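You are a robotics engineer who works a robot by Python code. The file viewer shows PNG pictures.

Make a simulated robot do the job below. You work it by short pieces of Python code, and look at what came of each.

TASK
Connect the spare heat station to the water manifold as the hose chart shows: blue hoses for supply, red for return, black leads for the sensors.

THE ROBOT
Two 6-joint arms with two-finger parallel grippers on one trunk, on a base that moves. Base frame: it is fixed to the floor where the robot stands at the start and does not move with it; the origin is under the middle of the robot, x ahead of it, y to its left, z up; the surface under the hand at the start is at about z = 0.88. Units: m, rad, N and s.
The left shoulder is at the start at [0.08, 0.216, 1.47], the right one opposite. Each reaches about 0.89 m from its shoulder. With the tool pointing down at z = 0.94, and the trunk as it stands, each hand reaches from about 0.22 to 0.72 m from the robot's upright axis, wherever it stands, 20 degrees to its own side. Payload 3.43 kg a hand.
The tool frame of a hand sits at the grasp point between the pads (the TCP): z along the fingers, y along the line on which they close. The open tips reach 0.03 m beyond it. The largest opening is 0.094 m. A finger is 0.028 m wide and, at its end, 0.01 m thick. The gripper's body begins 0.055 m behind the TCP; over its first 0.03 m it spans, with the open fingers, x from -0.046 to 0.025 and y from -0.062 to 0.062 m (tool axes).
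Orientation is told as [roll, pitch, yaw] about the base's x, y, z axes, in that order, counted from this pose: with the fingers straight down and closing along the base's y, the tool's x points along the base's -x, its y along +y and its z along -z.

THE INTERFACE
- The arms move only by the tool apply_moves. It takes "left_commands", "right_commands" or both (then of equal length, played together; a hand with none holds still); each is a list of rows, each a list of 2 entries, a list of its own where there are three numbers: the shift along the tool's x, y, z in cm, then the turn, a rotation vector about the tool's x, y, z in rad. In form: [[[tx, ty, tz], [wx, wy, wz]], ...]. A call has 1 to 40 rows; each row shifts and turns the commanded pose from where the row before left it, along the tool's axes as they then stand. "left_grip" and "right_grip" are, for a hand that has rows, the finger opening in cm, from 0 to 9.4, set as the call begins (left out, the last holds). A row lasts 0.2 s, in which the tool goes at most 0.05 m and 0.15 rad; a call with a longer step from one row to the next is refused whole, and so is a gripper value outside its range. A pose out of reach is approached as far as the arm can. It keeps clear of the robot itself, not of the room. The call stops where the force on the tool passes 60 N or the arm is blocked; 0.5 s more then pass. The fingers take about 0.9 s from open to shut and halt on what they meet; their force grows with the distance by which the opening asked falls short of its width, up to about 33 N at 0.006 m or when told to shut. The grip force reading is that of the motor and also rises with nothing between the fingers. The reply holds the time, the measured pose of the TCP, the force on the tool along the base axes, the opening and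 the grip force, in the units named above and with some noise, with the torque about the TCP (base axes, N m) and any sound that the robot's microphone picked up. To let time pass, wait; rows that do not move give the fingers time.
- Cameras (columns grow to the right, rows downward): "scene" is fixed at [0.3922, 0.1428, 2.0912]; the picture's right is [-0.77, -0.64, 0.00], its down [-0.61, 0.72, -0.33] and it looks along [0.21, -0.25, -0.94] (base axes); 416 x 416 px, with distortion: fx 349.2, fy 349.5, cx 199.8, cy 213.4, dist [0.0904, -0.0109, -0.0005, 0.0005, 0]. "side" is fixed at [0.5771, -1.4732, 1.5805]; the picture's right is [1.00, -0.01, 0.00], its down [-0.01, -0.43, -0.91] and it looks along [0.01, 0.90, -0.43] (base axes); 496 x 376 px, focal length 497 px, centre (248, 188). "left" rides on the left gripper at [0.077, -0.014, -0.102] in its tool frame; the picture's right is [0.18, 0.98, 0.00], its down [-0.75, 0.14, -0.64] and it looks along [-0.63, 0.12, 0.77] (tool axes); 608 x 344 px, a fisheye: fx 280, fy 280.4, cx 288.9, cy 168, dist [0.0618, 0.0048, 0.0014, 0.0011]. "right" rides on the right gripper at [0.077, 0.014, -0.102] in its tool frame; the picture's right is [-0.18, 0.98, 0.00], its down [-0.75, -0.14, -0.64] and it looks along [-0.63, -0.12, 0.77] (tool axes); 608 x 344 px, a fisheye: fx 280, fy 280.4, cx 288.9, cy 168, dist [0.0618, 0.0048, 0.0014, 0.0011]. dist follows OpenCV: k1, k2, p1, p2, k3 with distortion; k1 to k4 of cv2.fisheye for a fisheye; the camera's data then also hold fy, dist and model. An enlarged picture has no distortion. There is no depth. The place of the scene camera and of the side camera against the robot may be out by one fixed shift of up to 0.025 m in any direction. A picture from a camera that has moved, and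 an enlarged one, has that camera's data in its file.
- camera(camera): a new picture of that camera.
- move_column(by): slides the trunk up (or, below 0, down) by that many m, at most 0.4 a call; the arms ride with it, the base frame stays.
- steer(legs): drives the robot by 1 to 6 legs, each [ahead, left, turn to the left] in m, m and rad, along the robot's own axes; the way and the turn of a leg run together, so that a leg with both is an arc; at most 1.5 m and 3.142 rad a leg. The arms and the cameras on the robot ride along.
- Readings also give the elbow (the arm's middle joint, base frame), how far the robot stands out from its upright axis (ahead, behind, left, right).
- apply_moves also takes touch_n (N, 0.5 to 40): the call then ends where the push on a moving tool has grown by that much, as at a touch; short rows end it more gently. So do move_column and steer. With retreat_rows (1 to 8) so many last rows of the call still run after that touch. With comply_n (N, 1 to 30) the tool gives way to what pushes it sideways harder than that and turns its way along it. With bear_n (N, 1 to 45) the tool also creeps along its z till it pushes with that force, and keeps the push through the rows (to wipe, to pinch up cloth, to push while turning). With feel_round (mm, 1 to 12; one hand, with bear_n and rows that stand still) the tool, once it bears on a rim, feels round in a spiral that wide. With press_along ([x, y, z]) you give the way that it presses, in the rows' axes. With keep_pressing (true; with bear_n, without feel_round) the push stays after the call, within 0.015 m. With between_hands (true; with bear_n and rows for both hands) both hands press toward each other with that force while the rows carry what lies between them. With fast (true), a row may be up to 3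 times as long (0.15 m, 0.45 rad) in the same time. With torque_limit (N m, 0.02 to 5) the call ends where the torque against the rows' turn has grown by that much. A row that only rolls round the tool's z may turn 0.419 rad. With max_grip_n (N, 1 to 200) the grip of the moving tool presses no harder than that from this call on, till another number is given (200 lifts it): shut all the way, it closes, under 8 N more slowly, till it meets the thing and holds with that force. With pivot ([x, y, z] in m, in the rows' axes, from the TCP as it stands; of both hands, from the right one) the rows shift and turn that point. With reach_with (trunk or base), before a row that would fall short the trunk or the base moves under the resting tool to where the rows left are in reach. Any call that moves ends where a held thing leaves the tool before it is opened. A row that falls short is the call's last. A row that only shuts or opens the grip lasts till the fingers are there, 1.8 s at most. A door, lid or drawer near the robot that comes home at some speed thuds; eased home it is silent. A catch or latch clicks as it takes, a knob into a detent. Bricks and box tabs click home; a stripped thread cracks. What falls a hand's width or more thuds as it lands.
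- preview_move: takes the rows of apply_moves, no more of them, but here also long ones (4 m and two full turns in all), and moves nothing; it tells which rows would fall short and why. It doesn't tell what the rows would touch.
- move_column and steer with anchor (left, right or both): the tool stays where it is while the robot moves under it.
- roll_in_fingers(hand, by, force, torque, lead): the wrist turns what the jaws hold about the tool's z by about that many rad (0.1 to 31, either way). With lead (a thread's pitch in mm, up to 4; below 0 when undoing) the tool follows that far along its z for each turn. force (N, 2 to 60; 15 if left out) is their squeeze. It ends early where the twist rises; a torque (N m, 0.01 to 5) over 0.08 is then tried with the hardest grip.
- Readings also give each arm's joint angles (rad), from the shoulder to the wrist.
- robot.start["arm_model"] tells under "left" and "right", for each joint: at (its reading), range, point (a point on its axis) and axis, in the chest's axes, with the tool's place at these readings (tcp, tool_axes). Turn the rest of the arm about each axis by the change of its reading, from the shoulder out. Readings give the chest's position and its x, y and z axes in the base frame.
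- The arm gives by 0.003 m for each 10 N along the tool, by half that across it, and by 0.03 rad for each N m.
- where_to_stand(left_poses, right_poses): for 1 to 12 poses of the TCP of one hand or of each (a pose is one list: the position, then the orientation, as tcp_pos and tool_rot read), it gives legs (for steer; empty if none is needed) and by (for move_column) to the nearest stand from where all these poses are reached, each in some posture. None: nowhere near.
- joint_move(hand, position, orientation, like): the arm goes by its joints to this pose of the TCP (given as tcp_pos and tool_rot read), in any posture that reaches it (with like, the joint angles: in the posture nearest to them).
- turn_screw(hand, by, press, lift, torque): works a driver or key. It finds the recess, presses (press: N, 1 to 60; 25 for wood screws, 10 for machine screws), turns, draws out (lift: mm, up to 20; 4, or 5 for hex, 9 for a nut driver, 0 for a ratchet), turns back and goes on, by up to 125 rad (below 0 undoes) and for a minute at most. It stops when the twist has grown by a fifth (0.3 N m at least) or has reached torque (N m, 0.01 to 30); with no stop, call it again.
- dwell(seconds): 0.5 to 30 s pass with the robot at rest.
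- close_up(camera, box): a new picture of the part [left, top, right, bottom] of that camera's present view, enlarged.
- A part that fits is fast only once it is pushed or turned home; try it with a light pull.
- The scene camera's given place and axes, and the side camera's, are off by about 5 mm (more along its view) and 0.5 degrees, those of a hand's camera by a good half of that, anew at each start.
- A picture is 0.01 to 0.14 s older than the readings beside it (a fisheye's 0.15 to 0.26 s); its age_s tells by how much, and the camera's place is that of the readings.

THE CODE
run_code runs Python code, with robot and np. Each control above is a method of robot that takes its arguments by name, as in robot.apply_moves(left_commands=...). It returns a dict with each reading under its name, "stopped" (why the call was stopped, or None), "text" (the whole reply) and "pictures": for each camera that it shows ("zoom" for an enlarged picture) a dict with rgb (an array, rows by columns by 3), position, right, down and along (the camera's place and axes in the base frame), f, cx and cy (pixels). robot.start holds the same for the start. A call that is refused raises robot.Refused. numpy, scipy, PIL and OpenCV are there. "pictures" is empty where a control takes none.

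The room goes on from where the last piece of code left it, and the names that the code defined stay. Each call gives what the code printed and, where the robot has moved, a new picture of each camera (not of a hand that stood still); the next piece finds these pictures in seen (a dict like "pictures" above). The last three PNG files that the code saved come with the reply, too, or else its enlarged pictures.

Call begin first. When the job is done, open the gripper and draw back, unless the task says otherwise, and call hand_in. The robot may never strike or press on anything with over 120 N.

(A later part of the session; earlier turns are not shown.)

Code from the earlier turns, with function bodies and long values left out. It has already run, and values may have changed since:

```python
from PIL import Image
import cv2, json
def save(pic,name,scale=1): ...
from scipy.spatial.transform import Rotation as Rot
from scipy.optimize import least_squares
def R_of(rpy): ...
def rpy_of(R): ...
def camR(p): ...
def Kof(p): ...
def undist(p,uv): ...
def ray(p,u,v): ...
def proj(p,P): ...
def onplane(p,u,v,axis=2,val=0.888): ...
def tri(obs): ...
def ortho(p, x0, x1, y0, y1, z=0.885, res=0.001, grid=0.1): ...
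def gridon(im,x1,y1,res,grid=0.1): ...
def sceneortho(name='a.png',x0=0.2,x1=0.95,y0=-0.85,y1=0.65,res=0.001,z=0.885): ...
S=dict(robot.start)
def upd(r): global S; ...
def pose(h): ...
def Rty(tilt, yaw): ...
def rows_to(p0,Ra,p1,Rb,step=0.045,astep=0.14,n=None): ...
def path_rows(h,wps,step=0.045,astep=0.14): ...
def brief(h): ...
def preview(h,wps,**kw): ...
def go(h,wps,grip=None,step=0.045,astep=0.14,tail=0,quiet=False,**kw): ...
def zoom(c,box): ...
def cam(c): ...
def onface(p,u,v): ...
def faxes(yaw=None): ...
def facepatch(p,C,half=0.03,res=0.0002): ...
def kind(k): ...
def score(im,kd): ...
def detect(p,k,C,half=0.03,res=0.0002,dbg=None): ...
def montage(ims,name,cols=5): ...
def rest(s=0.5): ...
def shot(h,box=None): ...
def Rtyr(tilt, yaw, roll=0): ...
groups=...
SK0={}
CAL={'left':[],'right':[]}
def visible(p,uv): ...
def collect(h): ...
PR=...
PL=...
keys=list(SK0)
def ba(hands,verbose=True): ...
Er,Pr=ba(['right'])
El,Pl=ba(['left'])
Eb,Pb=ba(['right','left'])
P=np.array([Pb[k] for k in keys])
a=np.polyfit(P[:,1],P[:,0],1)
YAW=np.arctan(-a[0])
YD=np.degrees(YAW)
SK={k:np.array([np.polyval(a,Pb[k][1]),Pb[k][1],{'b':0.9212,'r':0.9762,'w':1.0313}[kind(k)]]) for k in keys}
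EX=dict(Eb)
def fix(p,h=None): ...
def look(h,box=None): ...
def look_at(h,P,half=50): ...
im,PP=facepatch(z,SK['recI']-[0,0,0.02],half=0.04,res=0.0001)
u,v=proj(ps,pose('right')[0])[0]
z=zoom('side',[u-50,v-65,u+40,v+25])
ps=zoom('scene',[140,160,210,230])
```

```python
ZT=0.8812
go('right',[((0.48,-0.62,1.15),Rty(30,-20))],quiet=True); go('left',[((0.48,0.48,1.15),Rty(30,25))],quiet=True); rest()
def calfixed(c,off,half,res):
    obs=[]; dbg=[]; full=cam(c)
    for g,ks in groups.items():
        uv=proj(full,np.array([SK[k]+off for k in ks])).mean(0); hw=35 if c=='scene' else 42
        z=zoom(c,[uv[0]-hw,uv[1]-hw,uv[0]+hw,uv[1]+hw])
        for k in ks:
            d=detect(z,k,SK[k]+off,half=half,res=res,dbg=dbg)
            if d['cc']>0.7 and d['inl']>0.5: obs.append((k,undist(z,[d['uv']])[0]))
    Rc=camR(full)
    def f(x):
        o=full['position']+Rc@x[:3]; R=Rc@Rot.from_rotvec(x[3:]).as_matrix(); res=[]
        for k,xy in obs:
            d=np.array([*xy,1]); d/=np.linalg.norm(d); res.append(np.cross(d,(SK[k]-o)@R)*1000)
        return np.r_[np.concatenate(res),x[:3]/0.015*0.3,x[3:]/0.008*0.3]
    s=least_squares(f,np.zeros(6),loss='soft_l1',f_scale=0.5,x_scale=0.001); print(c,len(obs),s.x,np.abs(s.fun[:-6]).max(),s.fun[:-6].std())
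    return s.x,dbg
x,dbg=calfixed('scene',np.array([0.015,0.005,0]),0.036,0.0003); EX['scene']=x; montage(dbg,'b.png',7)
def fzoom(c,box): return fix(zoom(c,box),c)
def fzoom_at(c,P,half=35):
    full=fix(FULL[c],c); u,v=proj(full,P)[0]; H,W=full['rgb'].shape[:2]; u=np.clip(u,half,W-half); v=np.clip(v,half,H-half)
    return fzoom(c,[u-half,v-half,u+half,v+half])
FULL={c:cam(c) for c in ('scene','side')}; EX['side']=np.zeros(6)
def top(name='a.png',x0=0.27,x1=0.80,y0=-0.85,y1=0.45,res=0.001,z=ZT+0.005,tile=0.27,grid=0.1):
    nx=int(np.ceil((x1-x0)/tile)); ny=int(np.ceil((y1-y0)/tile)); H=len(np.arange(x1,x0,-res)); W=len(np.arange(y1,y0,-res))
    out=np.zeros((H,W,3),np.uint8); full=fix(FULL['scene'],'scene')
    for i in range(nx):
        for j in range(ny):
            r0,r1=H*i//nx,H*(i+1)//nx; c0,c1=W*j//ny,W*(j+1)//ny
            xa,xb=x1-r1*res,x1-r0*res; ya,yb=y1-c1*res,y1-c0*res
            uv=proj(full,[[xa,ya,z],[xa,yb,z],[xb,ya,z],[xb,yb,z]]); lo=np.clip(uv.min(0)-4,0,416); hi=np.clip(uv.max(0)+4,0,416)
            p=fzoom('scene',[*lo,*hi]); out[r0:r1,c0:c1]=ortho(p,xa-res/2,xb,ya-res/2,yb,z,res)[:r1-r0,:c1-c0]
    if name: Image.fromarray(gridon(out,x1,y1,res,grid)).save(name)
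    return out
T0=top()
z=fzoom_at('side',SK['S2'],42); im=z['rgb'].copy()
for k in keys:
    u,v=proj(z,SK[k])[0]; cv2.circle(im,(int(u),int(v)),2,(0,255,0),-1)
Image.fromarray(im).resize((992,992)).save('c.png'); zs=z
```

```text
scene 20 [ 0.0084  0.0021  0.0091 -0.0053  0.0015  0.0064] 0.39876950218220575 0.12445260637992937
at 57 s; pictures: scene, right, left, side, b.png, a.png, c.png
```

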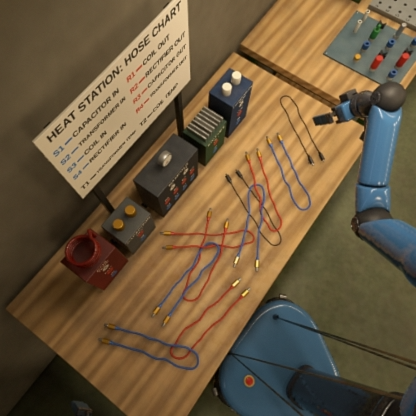

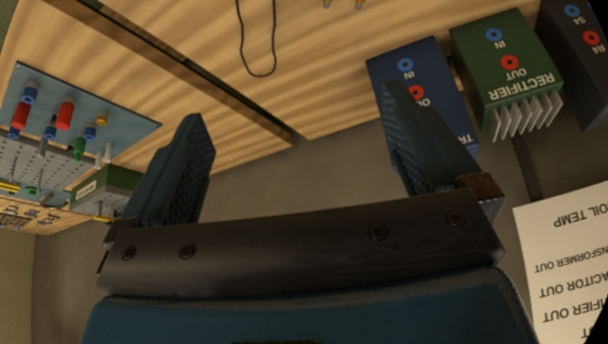

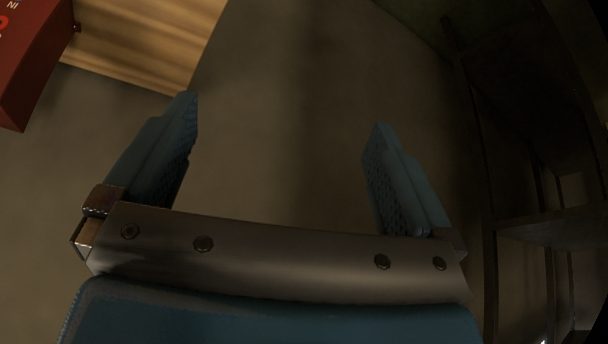

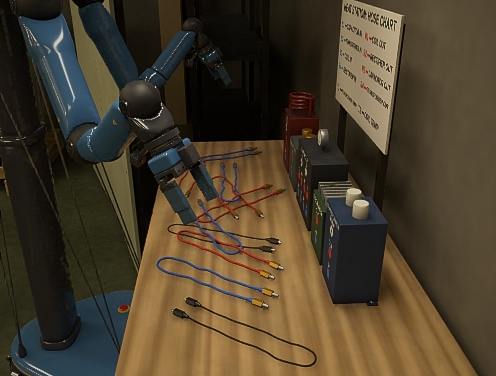

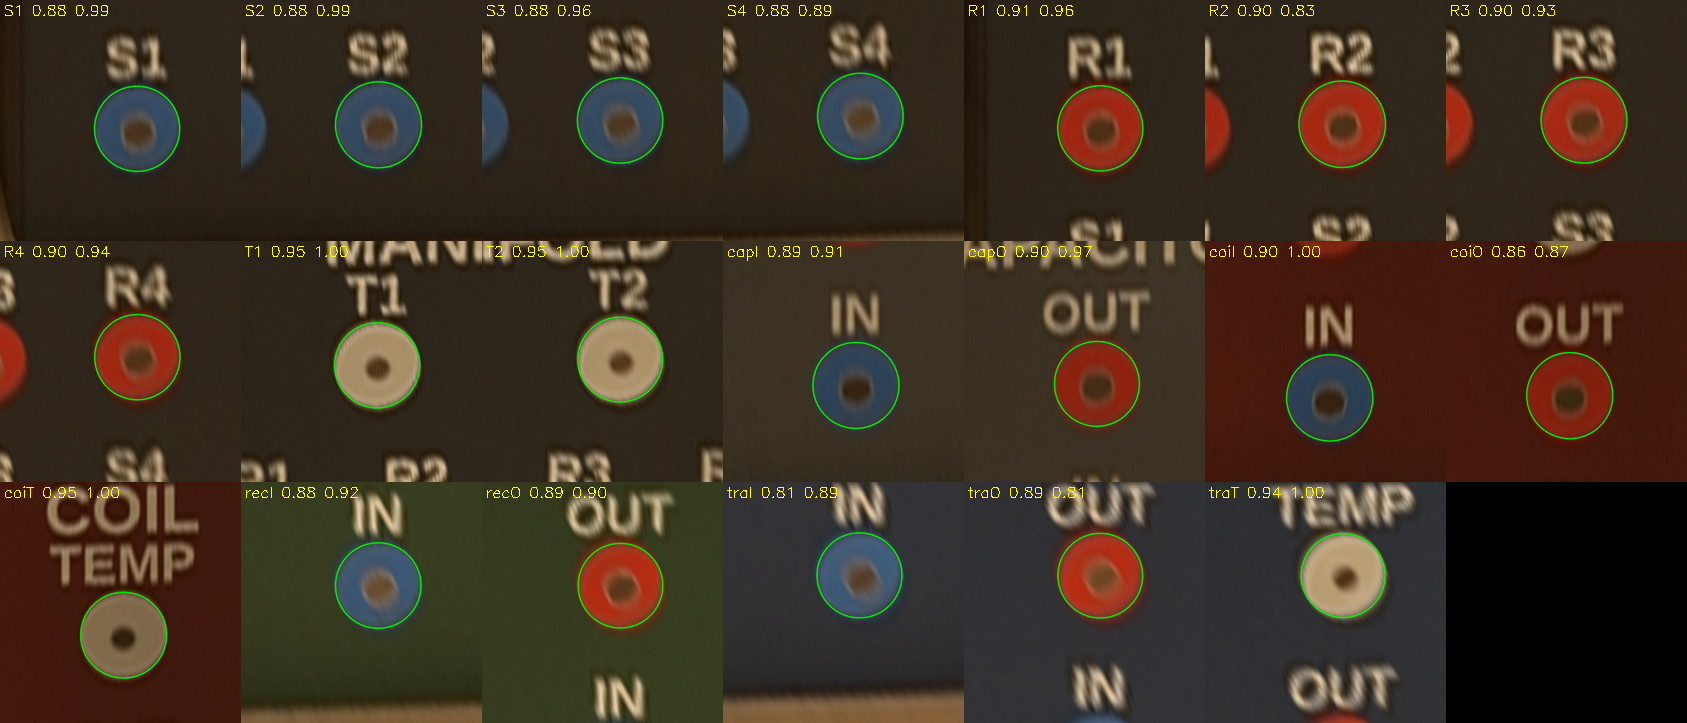

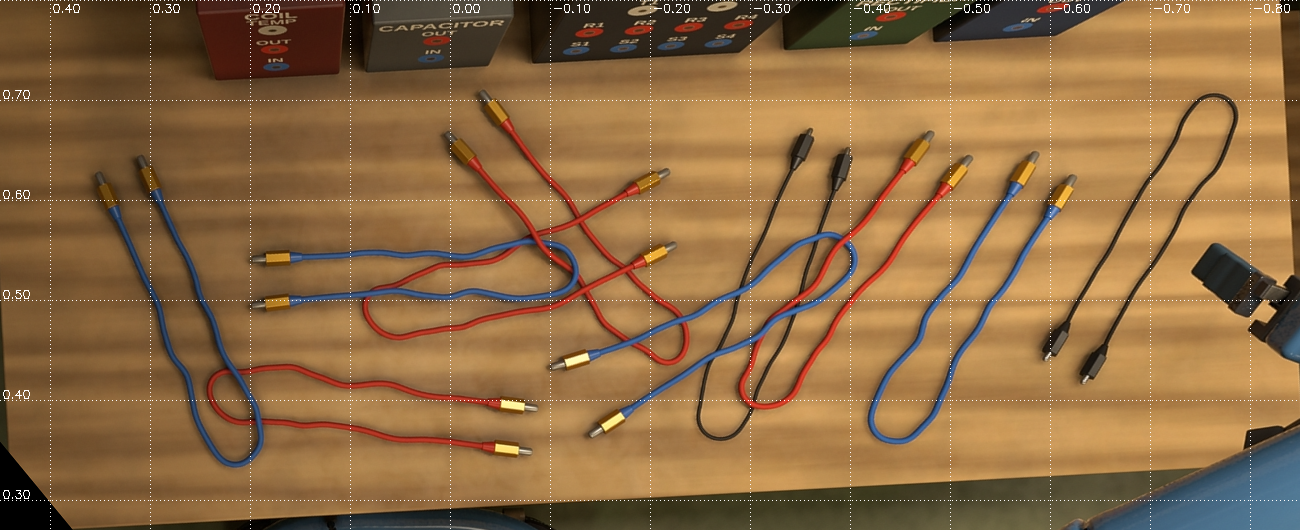

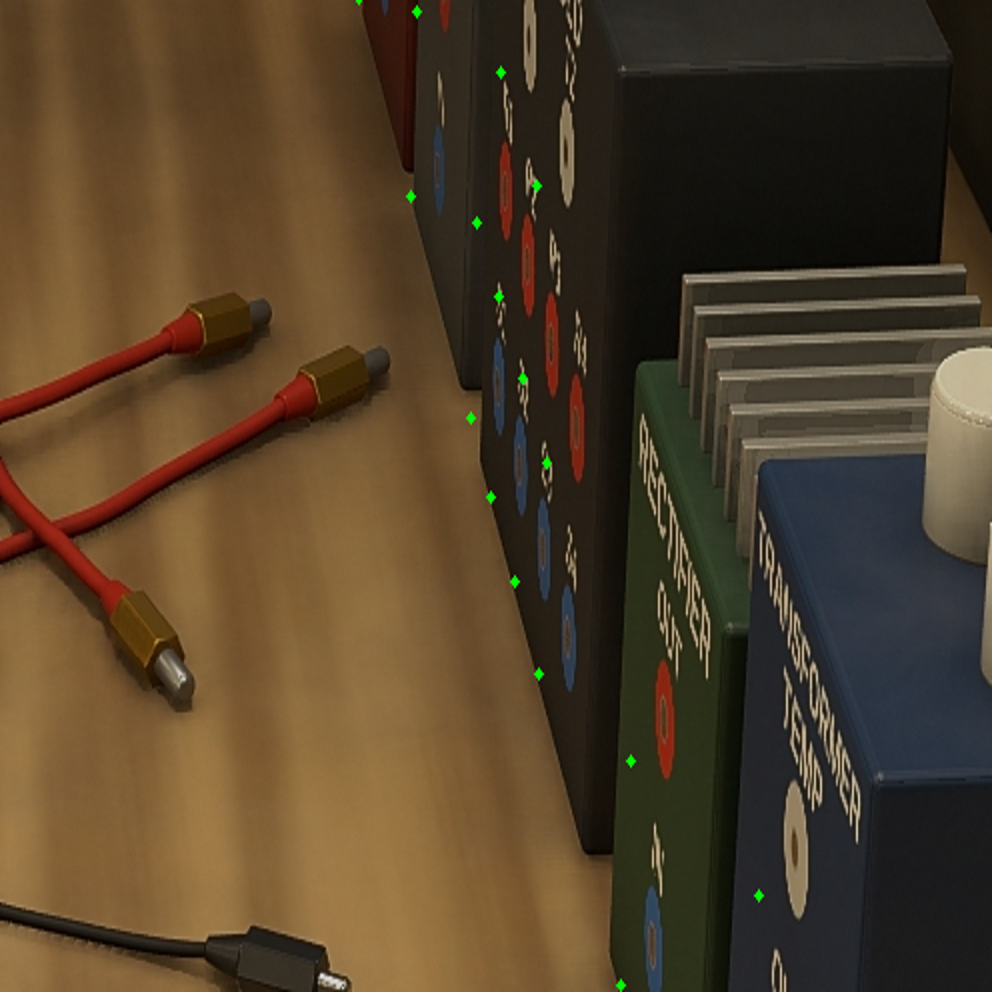

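```python
pk=dict(capI=(438,168),R1=(505,190),R2=(527,265),R3=(551,342),R4=(577,427),S1=(498,385),S2=(520,465),S3=(544,548),S4=(569,637),T1=(529,42),T2=(567,154),recO=(664,719),recI=(653,944),traT=(795,850))
SIDEOBS=[(SK[k],undist(zs,[[(u+.5)/2-.5,(v+.5)/2-.5]])[0]) for k,(u,v) in pk.items()]
def calside():
    full=FULL['side']; Rc=camR(full)
    def f(x):
        o=full['position']+Rc@x[:3]; R=Rc@Rot.from_rotvec(x[3:]).as_matrix(); res=[]
        for P,xy in SIDEOBS:
            d=np.array([*xy,1]); d/=np.linalg.norm(d); res.append(np.cross(d,(P-o)@R)*1000)
        return np.r_[np.concatenate(res),x[:3]/0.015*0.3,x[3:]/0.008*0.3]
    s=least_squares(f,np.zeros(6),loss='soft_l1',f_scale=0.5,x_scale=0.001); print(s.x,np.abs(s.fun[:-6]).max()); EX['side']=s.x
calside()
def planeview(p,O,ex,ey,wx,wy,res):
    # picture with columns along ex and rows against ey, centred on O
    A,B=np.meshgrid(np.arange(-wx,wx+1e-9,res),-np.arange(-wy,wy+1e-9,res))
    P=O+A[...,None]*ex+B[...,None]*ey
    uv=proj(p,P.reshape(-1,3)).astype(np.float32).reshape(A.shape+(2,))
    return cv2.remap(p['rgb'],uv[...,0],uv[...,1],cv2.INTER_CUBIC)
def gain(im,g=1.6): return (255*(im/255.)**(1/g)).astype(np.uint8)
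def ticks(im,res,step=0.01):
    im=im.copy(); H,W=im.shape[:2]; s=step/res
    for i in range(-20,21):
        c=int(round(W//2+i*s)); r=int(round(H//2+i*s)); col=(0,255,0) if i==0 else (255,255,255)
        if 0<=c<W: im[::5,c]=col
        if 0<=r<H: im[r,::5]=col
    return im
ims=[]
for h in ('right','left'):
    tp,tR=pose(h)
    for sg in (-1,1):
        O=tp+tR@[0,sg*0.047,0.01]; z=look_at(h,O,60)
        ims.append(ticks(gain(planeview(z,O,-tR[:,0],-tR[:,2],0.025,0.03,0.000125),2),0.000125))
montage(ims,'a.png',4)
AM=robot.start['arm_model']
def fk(h,q):
    m=AM[h]; R=np.eye(3); t=np.zeros(3); pts=[]
    for i in range(7):
        ax=np.array(m['axis'][i]); pt=np.array(m['point'][i]); pts.append(R@pt+t)
        if i==2: continue
        Ri=Rot.from_rotvec(ax/np.linalg.norm(ax)*(q[i]-m['at'][i])).as_matrix()
        t=R@(pt-Ri@pt)+t; R=R@Ri
    return R@np.array(m['tcp'])+t,R@np.array(m['tool_axes']).T,pts
def ik(h,P,R,q0=None,dz=0,base=None):
    c=np.array(S['chest position'])+[0,0,dz]; A=np.array(S['chest axes']).T
    if base is not None: c=c+[base[0],base[1],0]
    Pc=A.T@(np.array(P)-c); Rc=A.T@R; q0=np.array(S[h+'_joint angles'] if q0 is None else q0,float); idx=[0,1,3,4,5,6]
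    def f(x):
        q=np.zeros(7); q[idx]=x; p,Q,_=fk(h,q); return np.r_[p-Pc,0.2*Rot.from_matrix(Q@Rc.T).as_rotvec()]
    s=least_squares(f,q0[idx],method='lm',max_nfev=300); q=np.zeros(7); q[idx]=s.x
    rg=np.array(AM[h]['range']); mg=np.minimum(q-rg[:,0],rg[:,1]-q); mg[2]=9
    return q,np.linalg.norm(s.fun),mg.min(),int(mg.argmin())
for h in ('right','left'):
    p,Q,_=fk(h,S[h+'_joint angles']); print(p+S['chest position'],pose(h)[0])
print(ik('right',(0.61,-0.56,0.915),Rty(30,-28)))
for k in keys:
    print(k,[ (h,)+tuple(np.round(ik(h,SK[k]+[-0.035,0,0.027],Rty(30,YD),q0=AM[h]['at'],dz=dz)[1:3],2).tolist()) for h in ('left','right') for dz in (0,-0.12)])
```

```text
[ 0.0735  0.0207  0.3096  0.0284 -0.0429 -0.0096] 4.527894375064397
[ 0.4775 -0.6203  1.1495] [ 0.4777 -0.62    1.1508]
[0.4797 0.4811 1.1479] [0.4797 0.479  1.1488]
(array([ 0.5948,  0.5601,  0.    ,  0.8446,  0.0688, -0.885 , -0.1353]), np.float64(2.736302534321234e-16), np.float64(0.8096632250612121), 3)
S1 [('left', 0.02, 0.18), ('left', 0.0, 0.7), ('right', 0.0, 0.98), ('right', 0.0, 0.62)]
S2 [('left', 0.04, 0.18), ('left', 0.0, 0.18), ('right', 0.0, 0.99), ('right', 0.0, 0.62)]
S3 [('left', 0.07, 0.18), ('left', 0.03, 0.18), ('right', 0.0, 0.99), ('right', 0.0, 0.62)]
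S4 [('left', 0.09, 0.18), ('left', 0.05, 0.18), ('right', 0.0, 0.97), ('right', 0.0, 0.62)]
R1 [('left', 0.0, 0.18), ('left', 0.0, 0.65), ('right', 0.0, 0.81), ('right', 0.0, 0.48)]
R2 [('left', 0.02, 0.18), ('left', 0.0, 0.55), ('right', 0.0, 0.81), ('right', 0.0, 0.47)]
R3 [('left', 0.05, 0.18), ('left', 0.01, 0.18), ('right', 0.0, 0.81), ('right', 0.0, 0.47)]
T1 [('left', 0.0, 0.18), ('left', 0.0, 0.59), ('right', 0.0, 0.65), ('right', 0.0, 0.34)]
capI [('left', 0.0, 0.82), ('left', 0.0, 0.63), ('right', 0.0, 0.71), ('right', 0.0, 0.67)]
capO [('left', 0.0, 0.82), ('left', 0.0, 0.49), ('right', 0.0, 0.86), ('right', 0.0, 0.53)]
coiI [('left', 0.0, 0.94), ('left', 0.0, 0.58), ('right', 0.03, 0.18), ('right', 0.0, 0.55)]
coiO [('left', 0.0, 0.77), ('left', 0.0, 0.43), ('right', 0.01, 0.18), ('right', 0.0, 0.71)]
R4 [('left', 0.07, 0.18), ('left', 0.04, 0.18), ('right', 0.0, 0.81), ('right', 0.0, 0.48)]
T2 [('left', 0.04, 0.18), ('left', 0.01, 0.18), ('right', 0.0, 0.65), ('right', 0.0, 0.34)]
recI [('left', 0.17, 0.18), ('left', 0.13, 0.18), ('right', 0.0, 0.67), ('right', 0.0, 0.68)]
recO [('left', 0.15, 0.18), ('left', 0.12, 0.18), ('right', 0.0, 0.87), ('right', 0.0, 0.54)]
traI [('left', 0.27, 0.18), ('left', 0.23, 0.18), ('right', 0.04, 0.18), ('right', 0.0, 0.44)]
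traO [('left', 0.25, 0.18), ('left', 0.22, 0.18), ('right', 0.02, 0.18), ('right', 0.0, 0.69)]
traT [('left', 0.24, 0.18), ('left', 0.21, 0.18), ('right', 0.0, 0.35), ('right', 0.0, 0.59)]
coiT [('left', 0.0, 0.61), ('left', 0.0, 0.3), ('right', 0.0, 0.5), ('right', 0.0, 0.57)]
at 57 s; pictures: a.png
```

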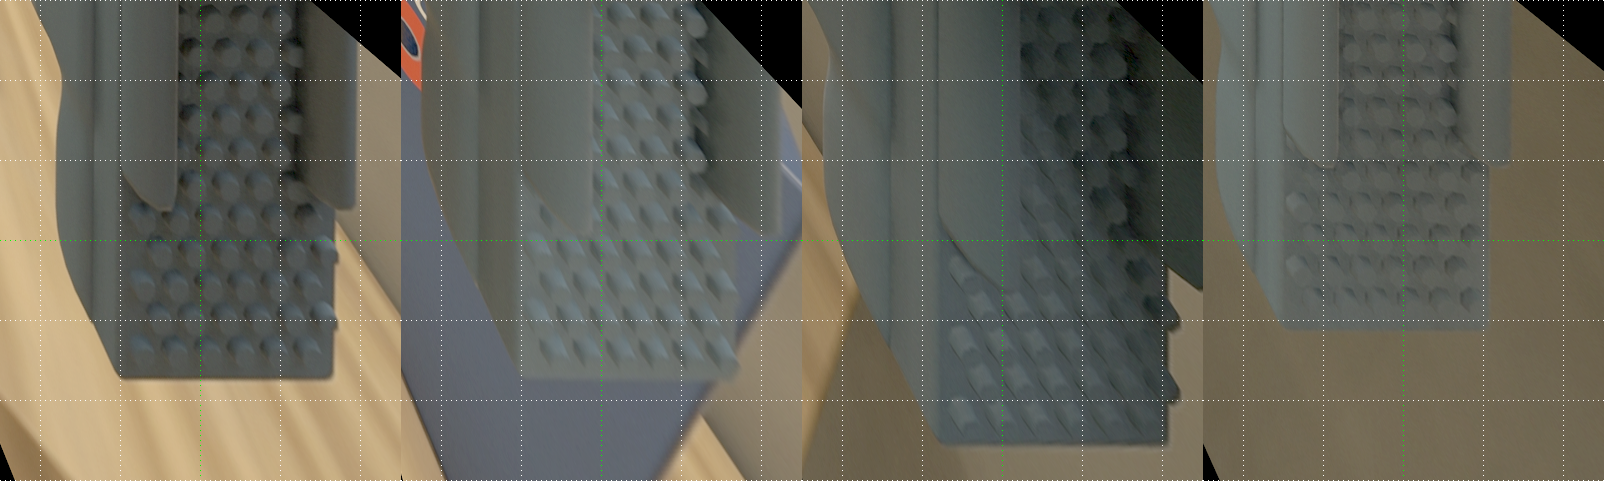

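```python
print(zs['rgb'].shape,zs['f'])
sc=992/zs['rgb'].shape[0]
SIDEOBS=[(SK[k],undist(zs,[[(u+.5)/sc-.5,(v+.5)/sc-.5]])[0]) for k,(u,v) in pk.items()]
calside()
r=upd(robot.move_column(by=-0.10)); print(brief('right'),brief('left'),S['trunk travel left (down, up)'])
go('right',[((0.66,-0.60,0.99),Rty(15,-27))]); rest()
z=look_at('right',[0.617,-0.592,ZT+0.007],60); save(z,'a.png',2)
hd=np.radians(-27); ex=np.array([np.cos(hd),np.sin(hd),0]); ey=np.array([-ex[1],ex[0],0])
Image.fromarray(ticks(gain(planeview(z,np.array([0.617,-0.592,ZT+0.007]),ex,ey,0.05,0.04,0.0001)),0.0001)).save('b.png')
```

```text
(376, 496, 3) 2224.9
[ 0.0496  0.0086 -0.0112 -0.0003 -0.0123 -0.0059] 0.5259734915190153
right pos [ 0.4789 -0.6217  1.0513] rpy(deg) [ -0.1 -29.7 -19.9] F [-0.3, 0.6, 0.4] w 0.0938 gf 0.0 left pos [0.4808 0.4794 1.05  ] rpy(deg) [  0.  -30.1  25. ] F [0.0, -0.7, -0.5] w 0.0939 gf 0.1 [-0.701, 0.139]
right pos [ 0.6585 -0.6009  0.9897] rpy(deg) [  0.1 -15.1 -27.1] F [-0.1, -0.4, -0.5] w 0.0938 gf 0.0 | err mm [-1.5 -0.9 -0.3] rad 0.002
at 61 s; pictures: scene, right, left, side, a.png, b.png
```

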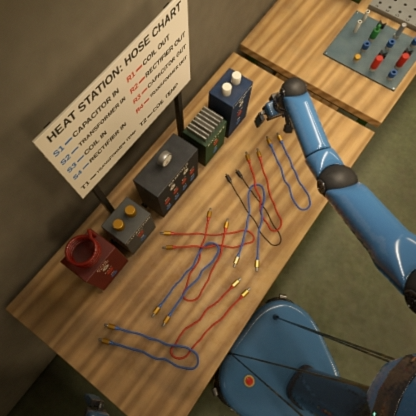

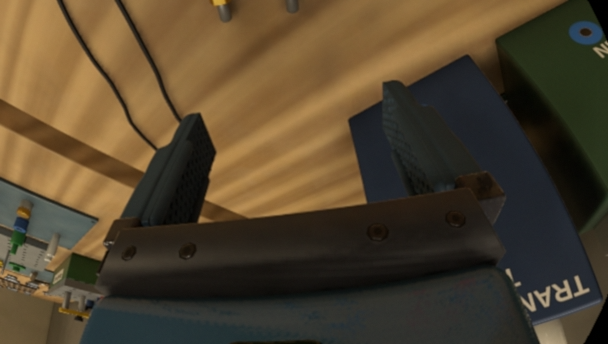

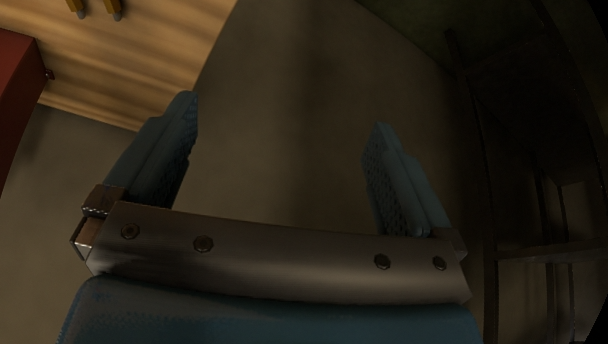

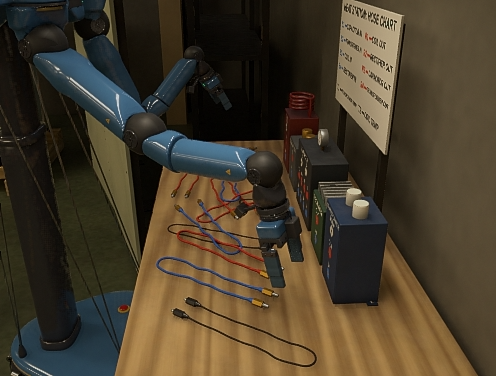

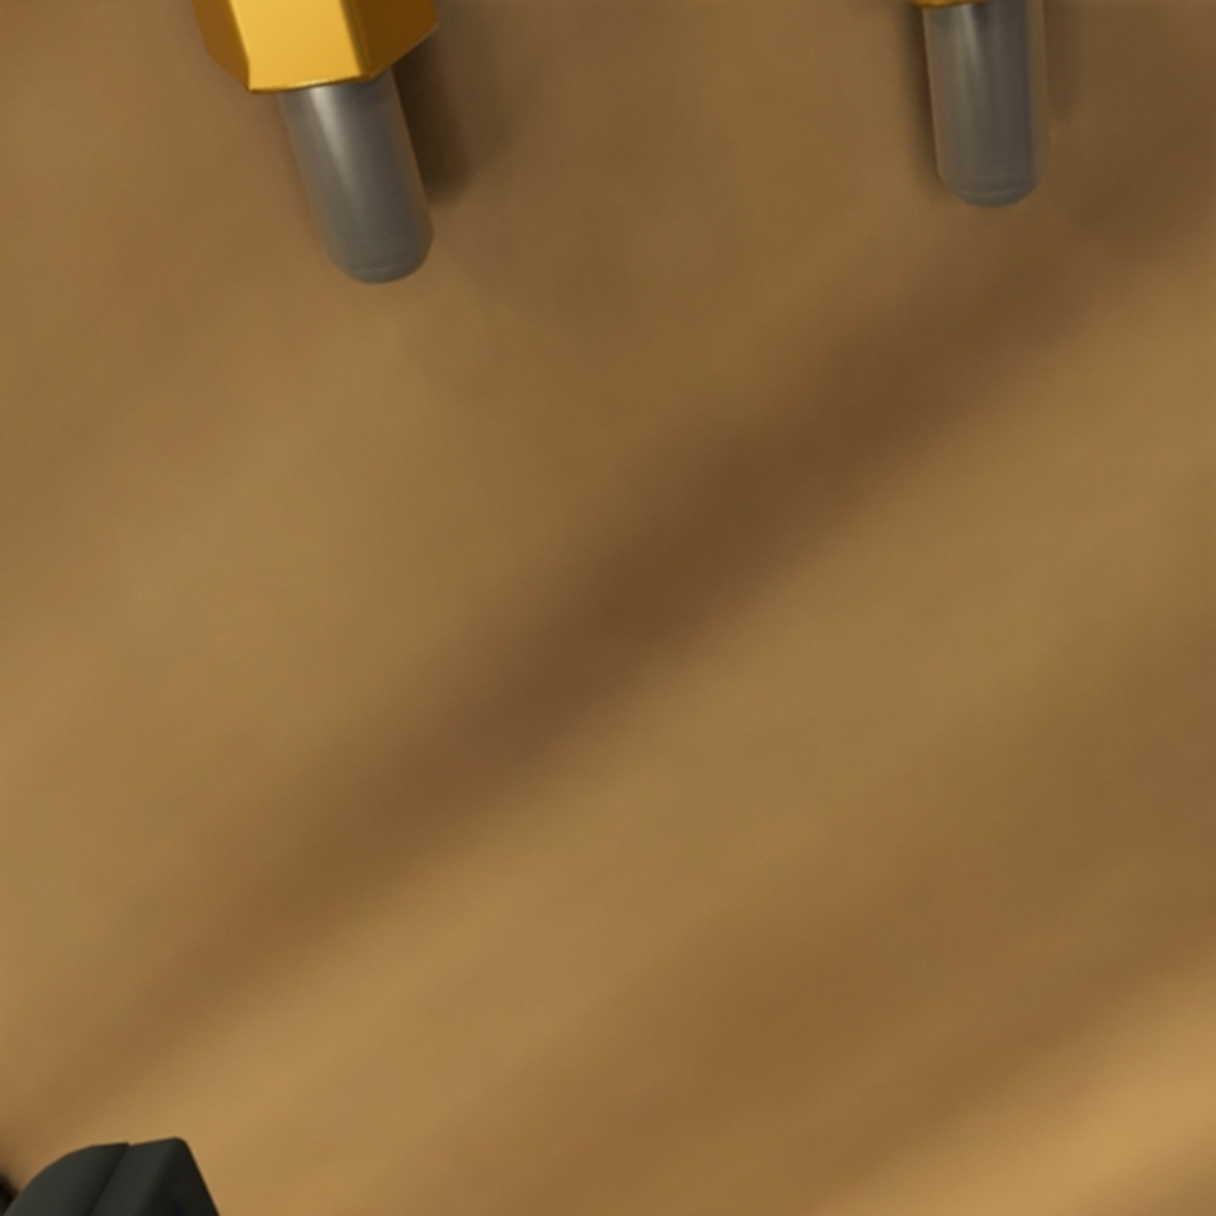

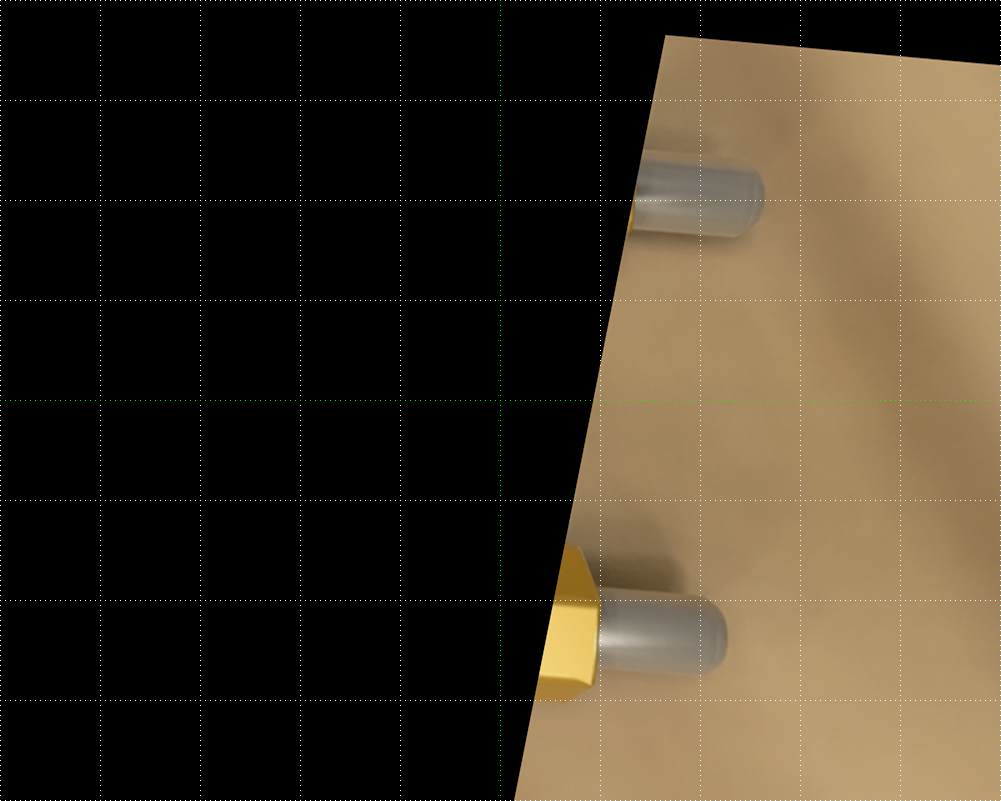

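```python
SIDEOBS=[(SK[k],undist(zs,[[(u+.5)/2-.5,(v+.5)/(992/376)-.5]])[0]) for k,(u,v) in pk.items()]
calside()
C=np.array([0.605,-0.612,ZT+0.007])
go('right',[((0.62,-0.60,0.95),Rty(5,-27))]); rest()
zA=look_at('right',C,50)
hd=np.radians(-27); ex=np.array([np.cos(hd),np.sin(hd),0]); ey=np.array([-ex[1],ex[0],0])
ims=[ticks(gain(planeview(zA,C,ex,ey,0.04,0.02,0.0001)),0.0001)]
print(preview('right',[((0.60,-0.605,0.955),Rty(5,-117))])['text'])
go('right',[((0.60,-0.60,0.955),Rty(5,-117))]); rest()
zB=look_at('right',C,50)
ims.append(ticks(gain(planeview(zB,C,ex,ey,0.04,0.02,0.0001)),0.0001))
zC=fzoom_at('scene',C)
ims.append(ticks(gain(planeview(zC,C,ex,ey,0.04,0.02,0.0001)),0.0001))
zD=fzoom_at('side',C,41)
ims.append(ticks(gain(planeview(zD,C,ex,ey,0.04,0.02,0.0001)),0.0001))
montage(ims,'a.png',2); montage([zA['rgb'],zB['rgb']],'b.png',2)
```

```text
[-0.0092  0.0073 -0.0093 -0.0006 -0.0006  0.0014] 0.5213254222826809
right pos [ 0.6197 -0.5993  0.9505] rpy(deg) [ -0.3  -5.  -27. ] F [-0.3, -0.1, 0.2] w 0.0938 gf 0.0 | err mm [-0.3  0.7  0.5] rad 0.006
every row is in reach
right pos [ 0.6013 -0.5987  0.954 ] rpy(deg) [   0.    -4.9 -117. ] F [0.3, 0.3, 0.4] w 0.0938 gf 0.0 | err mm [ 1.3  1.3 -1. ] rad 0.001
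at 65 s; pictures: scene, right, side, a.png, b.png
```

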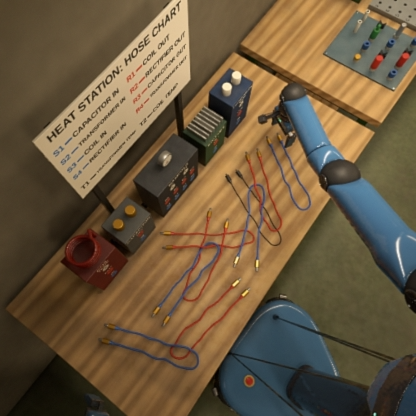

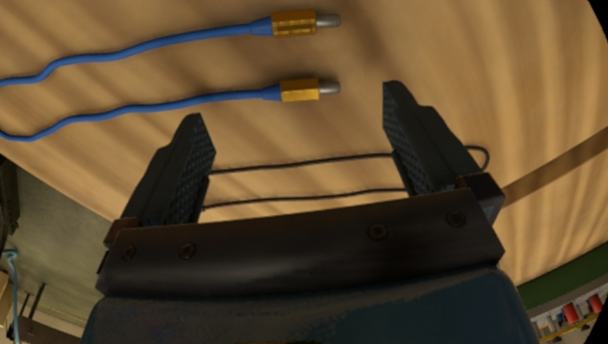

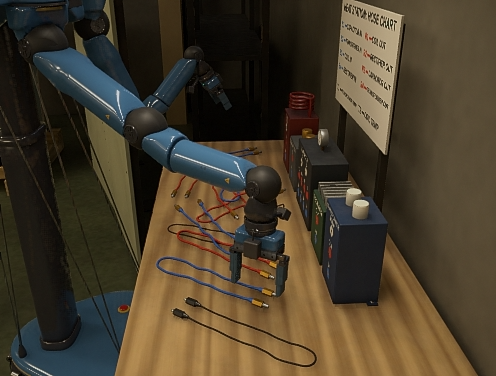

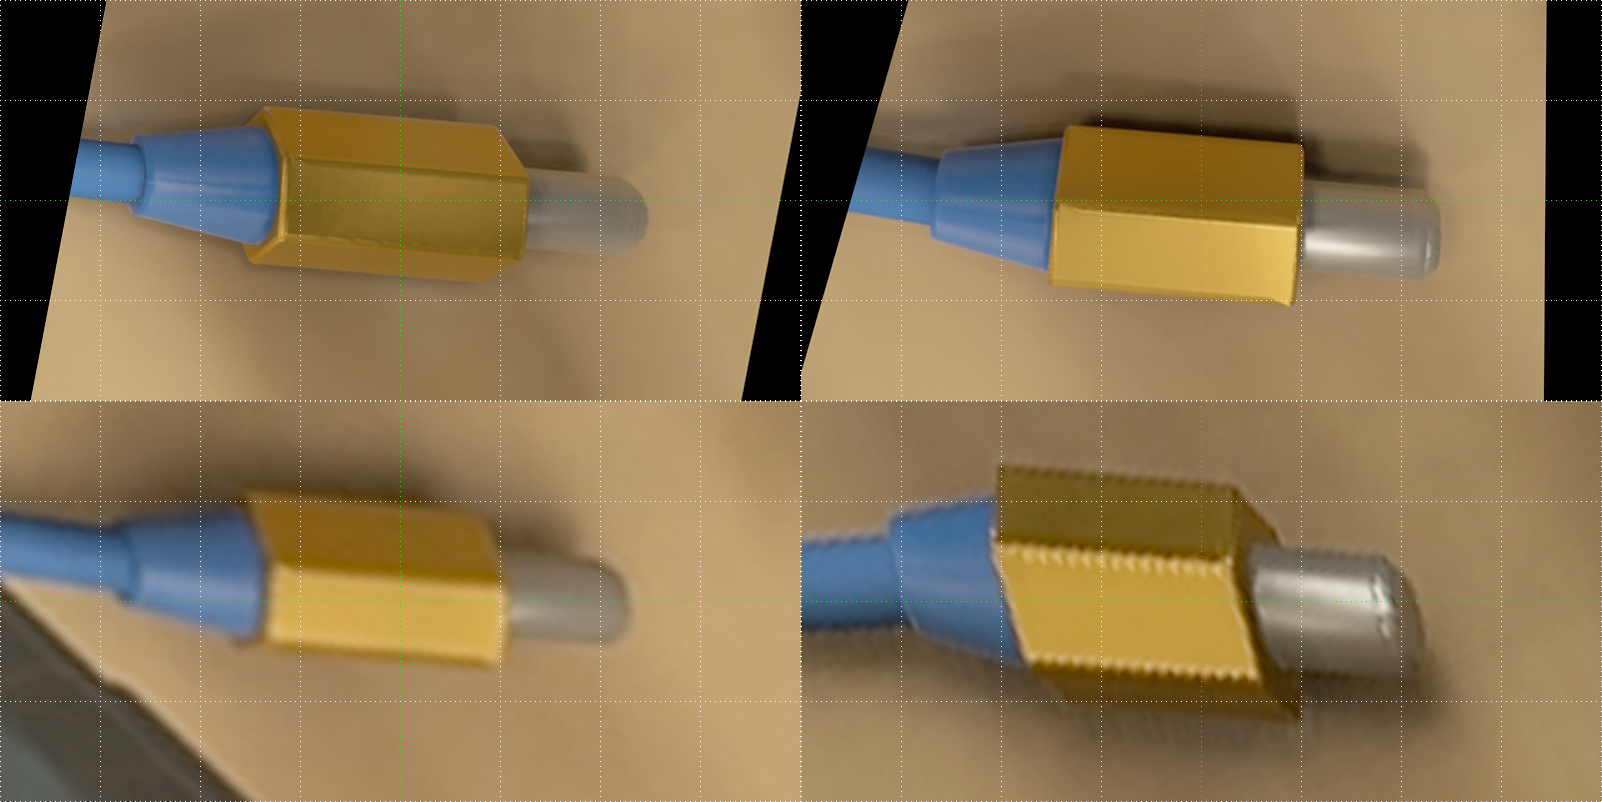

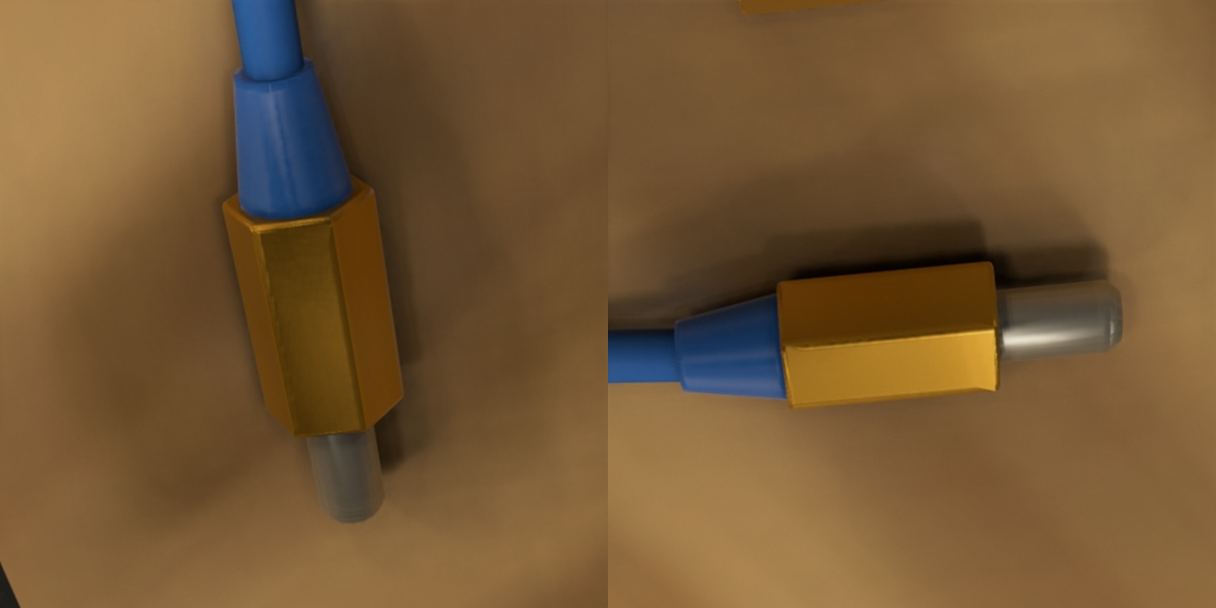

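```python
TILT=25.
def shift(h,d,n=None,step=0.004,grip=None,tail=0,quiet=False,**kw):
    p,R=pose(h); d=np.array(d,float); n=n or max(1,int(np.ceil(np.linalg.norm(d)/step)))
    a={h+'_commands':[[list(map(float,100*R.T@d/n)),[0,0,0]]]*n+[[[0,0,0],[0,0,0]]]*tail}
    if grip is not None: a[h+'_grip']=grip
    r=upd(robot.apply_moves(**a,**kw))
    if not quiet: print(brief(h),'|',r['stopped'],extra(r))
    return r
KNOWN=('time_s','left_','right_','left joints','right joints','trunk travel','robot x','stands out','chest ')
def extra(r): return [l for l in r['text'].split('\n') if not l.startswith(KNOWN)]
def goto(h,P,R,tol=0.0007,**kw):
    r=go(h,[(P,R)],quiet=True,**kw)
    for i in range(2):
        if r['stopped']: break
        rest(); q,Q=pose(h)
        if np.linalg.norm(q-P)<tol and np.linalg.norm(Rot.from_matrix(Q@R.T).as_rotvec())<0.012: break
        r=go(h,[(P,R)],quiet=True)
    else: rest()
    print(brief(h),'err',((pose(h)[0]-P)*1000).round(1)); return r
N_,T_,U_=faxes()
def corner(h,sx,w=0): 
    p,R=pose(h); return p+R@[sx*0.0133,w,0.03]
h='right'
go(h,[((0.62,-0.58,0.98),Rty(15,-27))],grip=1.4)
goto(h,np.array([0.69,-0.57,0.925]),Rty(TILT,YD))
r=shift(h,[0,0,-0.02],step=0.001,touch_n=2.5); rest(); print(brief(h),'low corner',corner(h,1),corner(h,1)[2]-ZT)
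z=fzoom_at('side',corner(h,1),41); im=z['rgb'].copy()
for sx in (-1,1):
    u,v=proj(z,corner(h,sx,-0.012))[0]; cv2.circle(im,(int(u),int(v)),1,(0,255,0),-1)
Image.fromarray(im).resize((992,752)).save('a.png')
shift(h,[0,0,0.03],step=0.015)
P=SK['traI']-0.03*T_-0.035*N_+[0,0,0.025]
goto(h,P,Rty(TILT,YD))
r=shift(h,0.018*N_,step=0.001,touch_n=2.5); rest(); print(brief(h),'front corner',corner(h,-1),(corner(h,-1)-SK['traI'])@N_)
z=fzoom_at('side',corner(h,-1)+[0,0,0.04],70); save(z,'b.png',2)
shift(h,-0.05*N_+[0,0,0.02],step=0.015)
```

```text
right pos [ 0.6192 -0.5811  0.9812] rpy(deg) [  0.3 -15.4 -27.1] F [0.5, -0.3, -0.3] w 0.0139 gf 0.0 | err mm [-0.8 -1.1  1.2] rad 0.008
right pos [ 0.6887 -0.569   0.9256] rpy(deg) [  0.  -25.2   3. ] F [-0.5, 0.4, -0.2] w 0.0139 gf 0.2 err [-1.3  1.   0.6]
right pos [ 0.6861 -0.5681  0.9127] rpy(deg) [ -0.1 -25.2   2.7] F [0.8, 1.0, 0.7] w 0.0139 gf 0.0 | stopped in row 17 (right hand): the force on the tool changed by as much as was asked; the commanded pose now lies on the row's line, as far along as the tool got ["stopped in row 17 (right hand): the force on the tool changed by as much as was asked; the commanded pose now lies on the row's line, as far along as the tool got"]
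right pos [ 0.6855 -0.5681  0.9135] rpy(deg) [ -0.1 -25.2   2.8] F [0.6, 0.7, -0.7] w 0.0139 gf 0.1 low corner [ 0.6862 -0.5681  0.8807] -0.0005082190543017617
right pos [ 0.6874 -0.5685  0.9435] rpy(deg) [ -0.1 -25.1   2.7] F [-0.4, -0.4, 0.4] w 0.0139 gf 0.1 | None []
right pos [ 0.6994 -0.5699  0.9438] rpy(deg) [ -0.1 -25.2   2.8] F [0.3, 0.9, -0.5] w 0.0139 gf 0.1 err [-28.9   8.3  -2.4]
right pos [ 0.7019 -0.5689  0.9472] rpy(deg) [ -0.1 -25.1   2.8] F [-0.4, 0.3, -0.6] w 0.0139 gf 0.1 | None ['right hand out of reach, approached as far as the arm can: row 4 (row 4: the arm is stretched; short by 0.003 m and 0.0 rad)']
right pos [ 0.7018 -0.569   0.9472] rpy(deg) [  0.  -25.1   2.8] F [-0.4, 0.8, 0.4] w 0.0139 gf 0.0 front corner [ 0.7265 -0.5678  0.9257] -0.03621397550054918
right pos [ 0.6504 -0.5723  0.966 ] rpy(deg) [ -0.3 -24.9   2.8] F [1.1, 1.0, -0.1] w 0.0139 gf 0.0 | None []
at 85 s; pictures: scene, right, side, a.png, b.png
```

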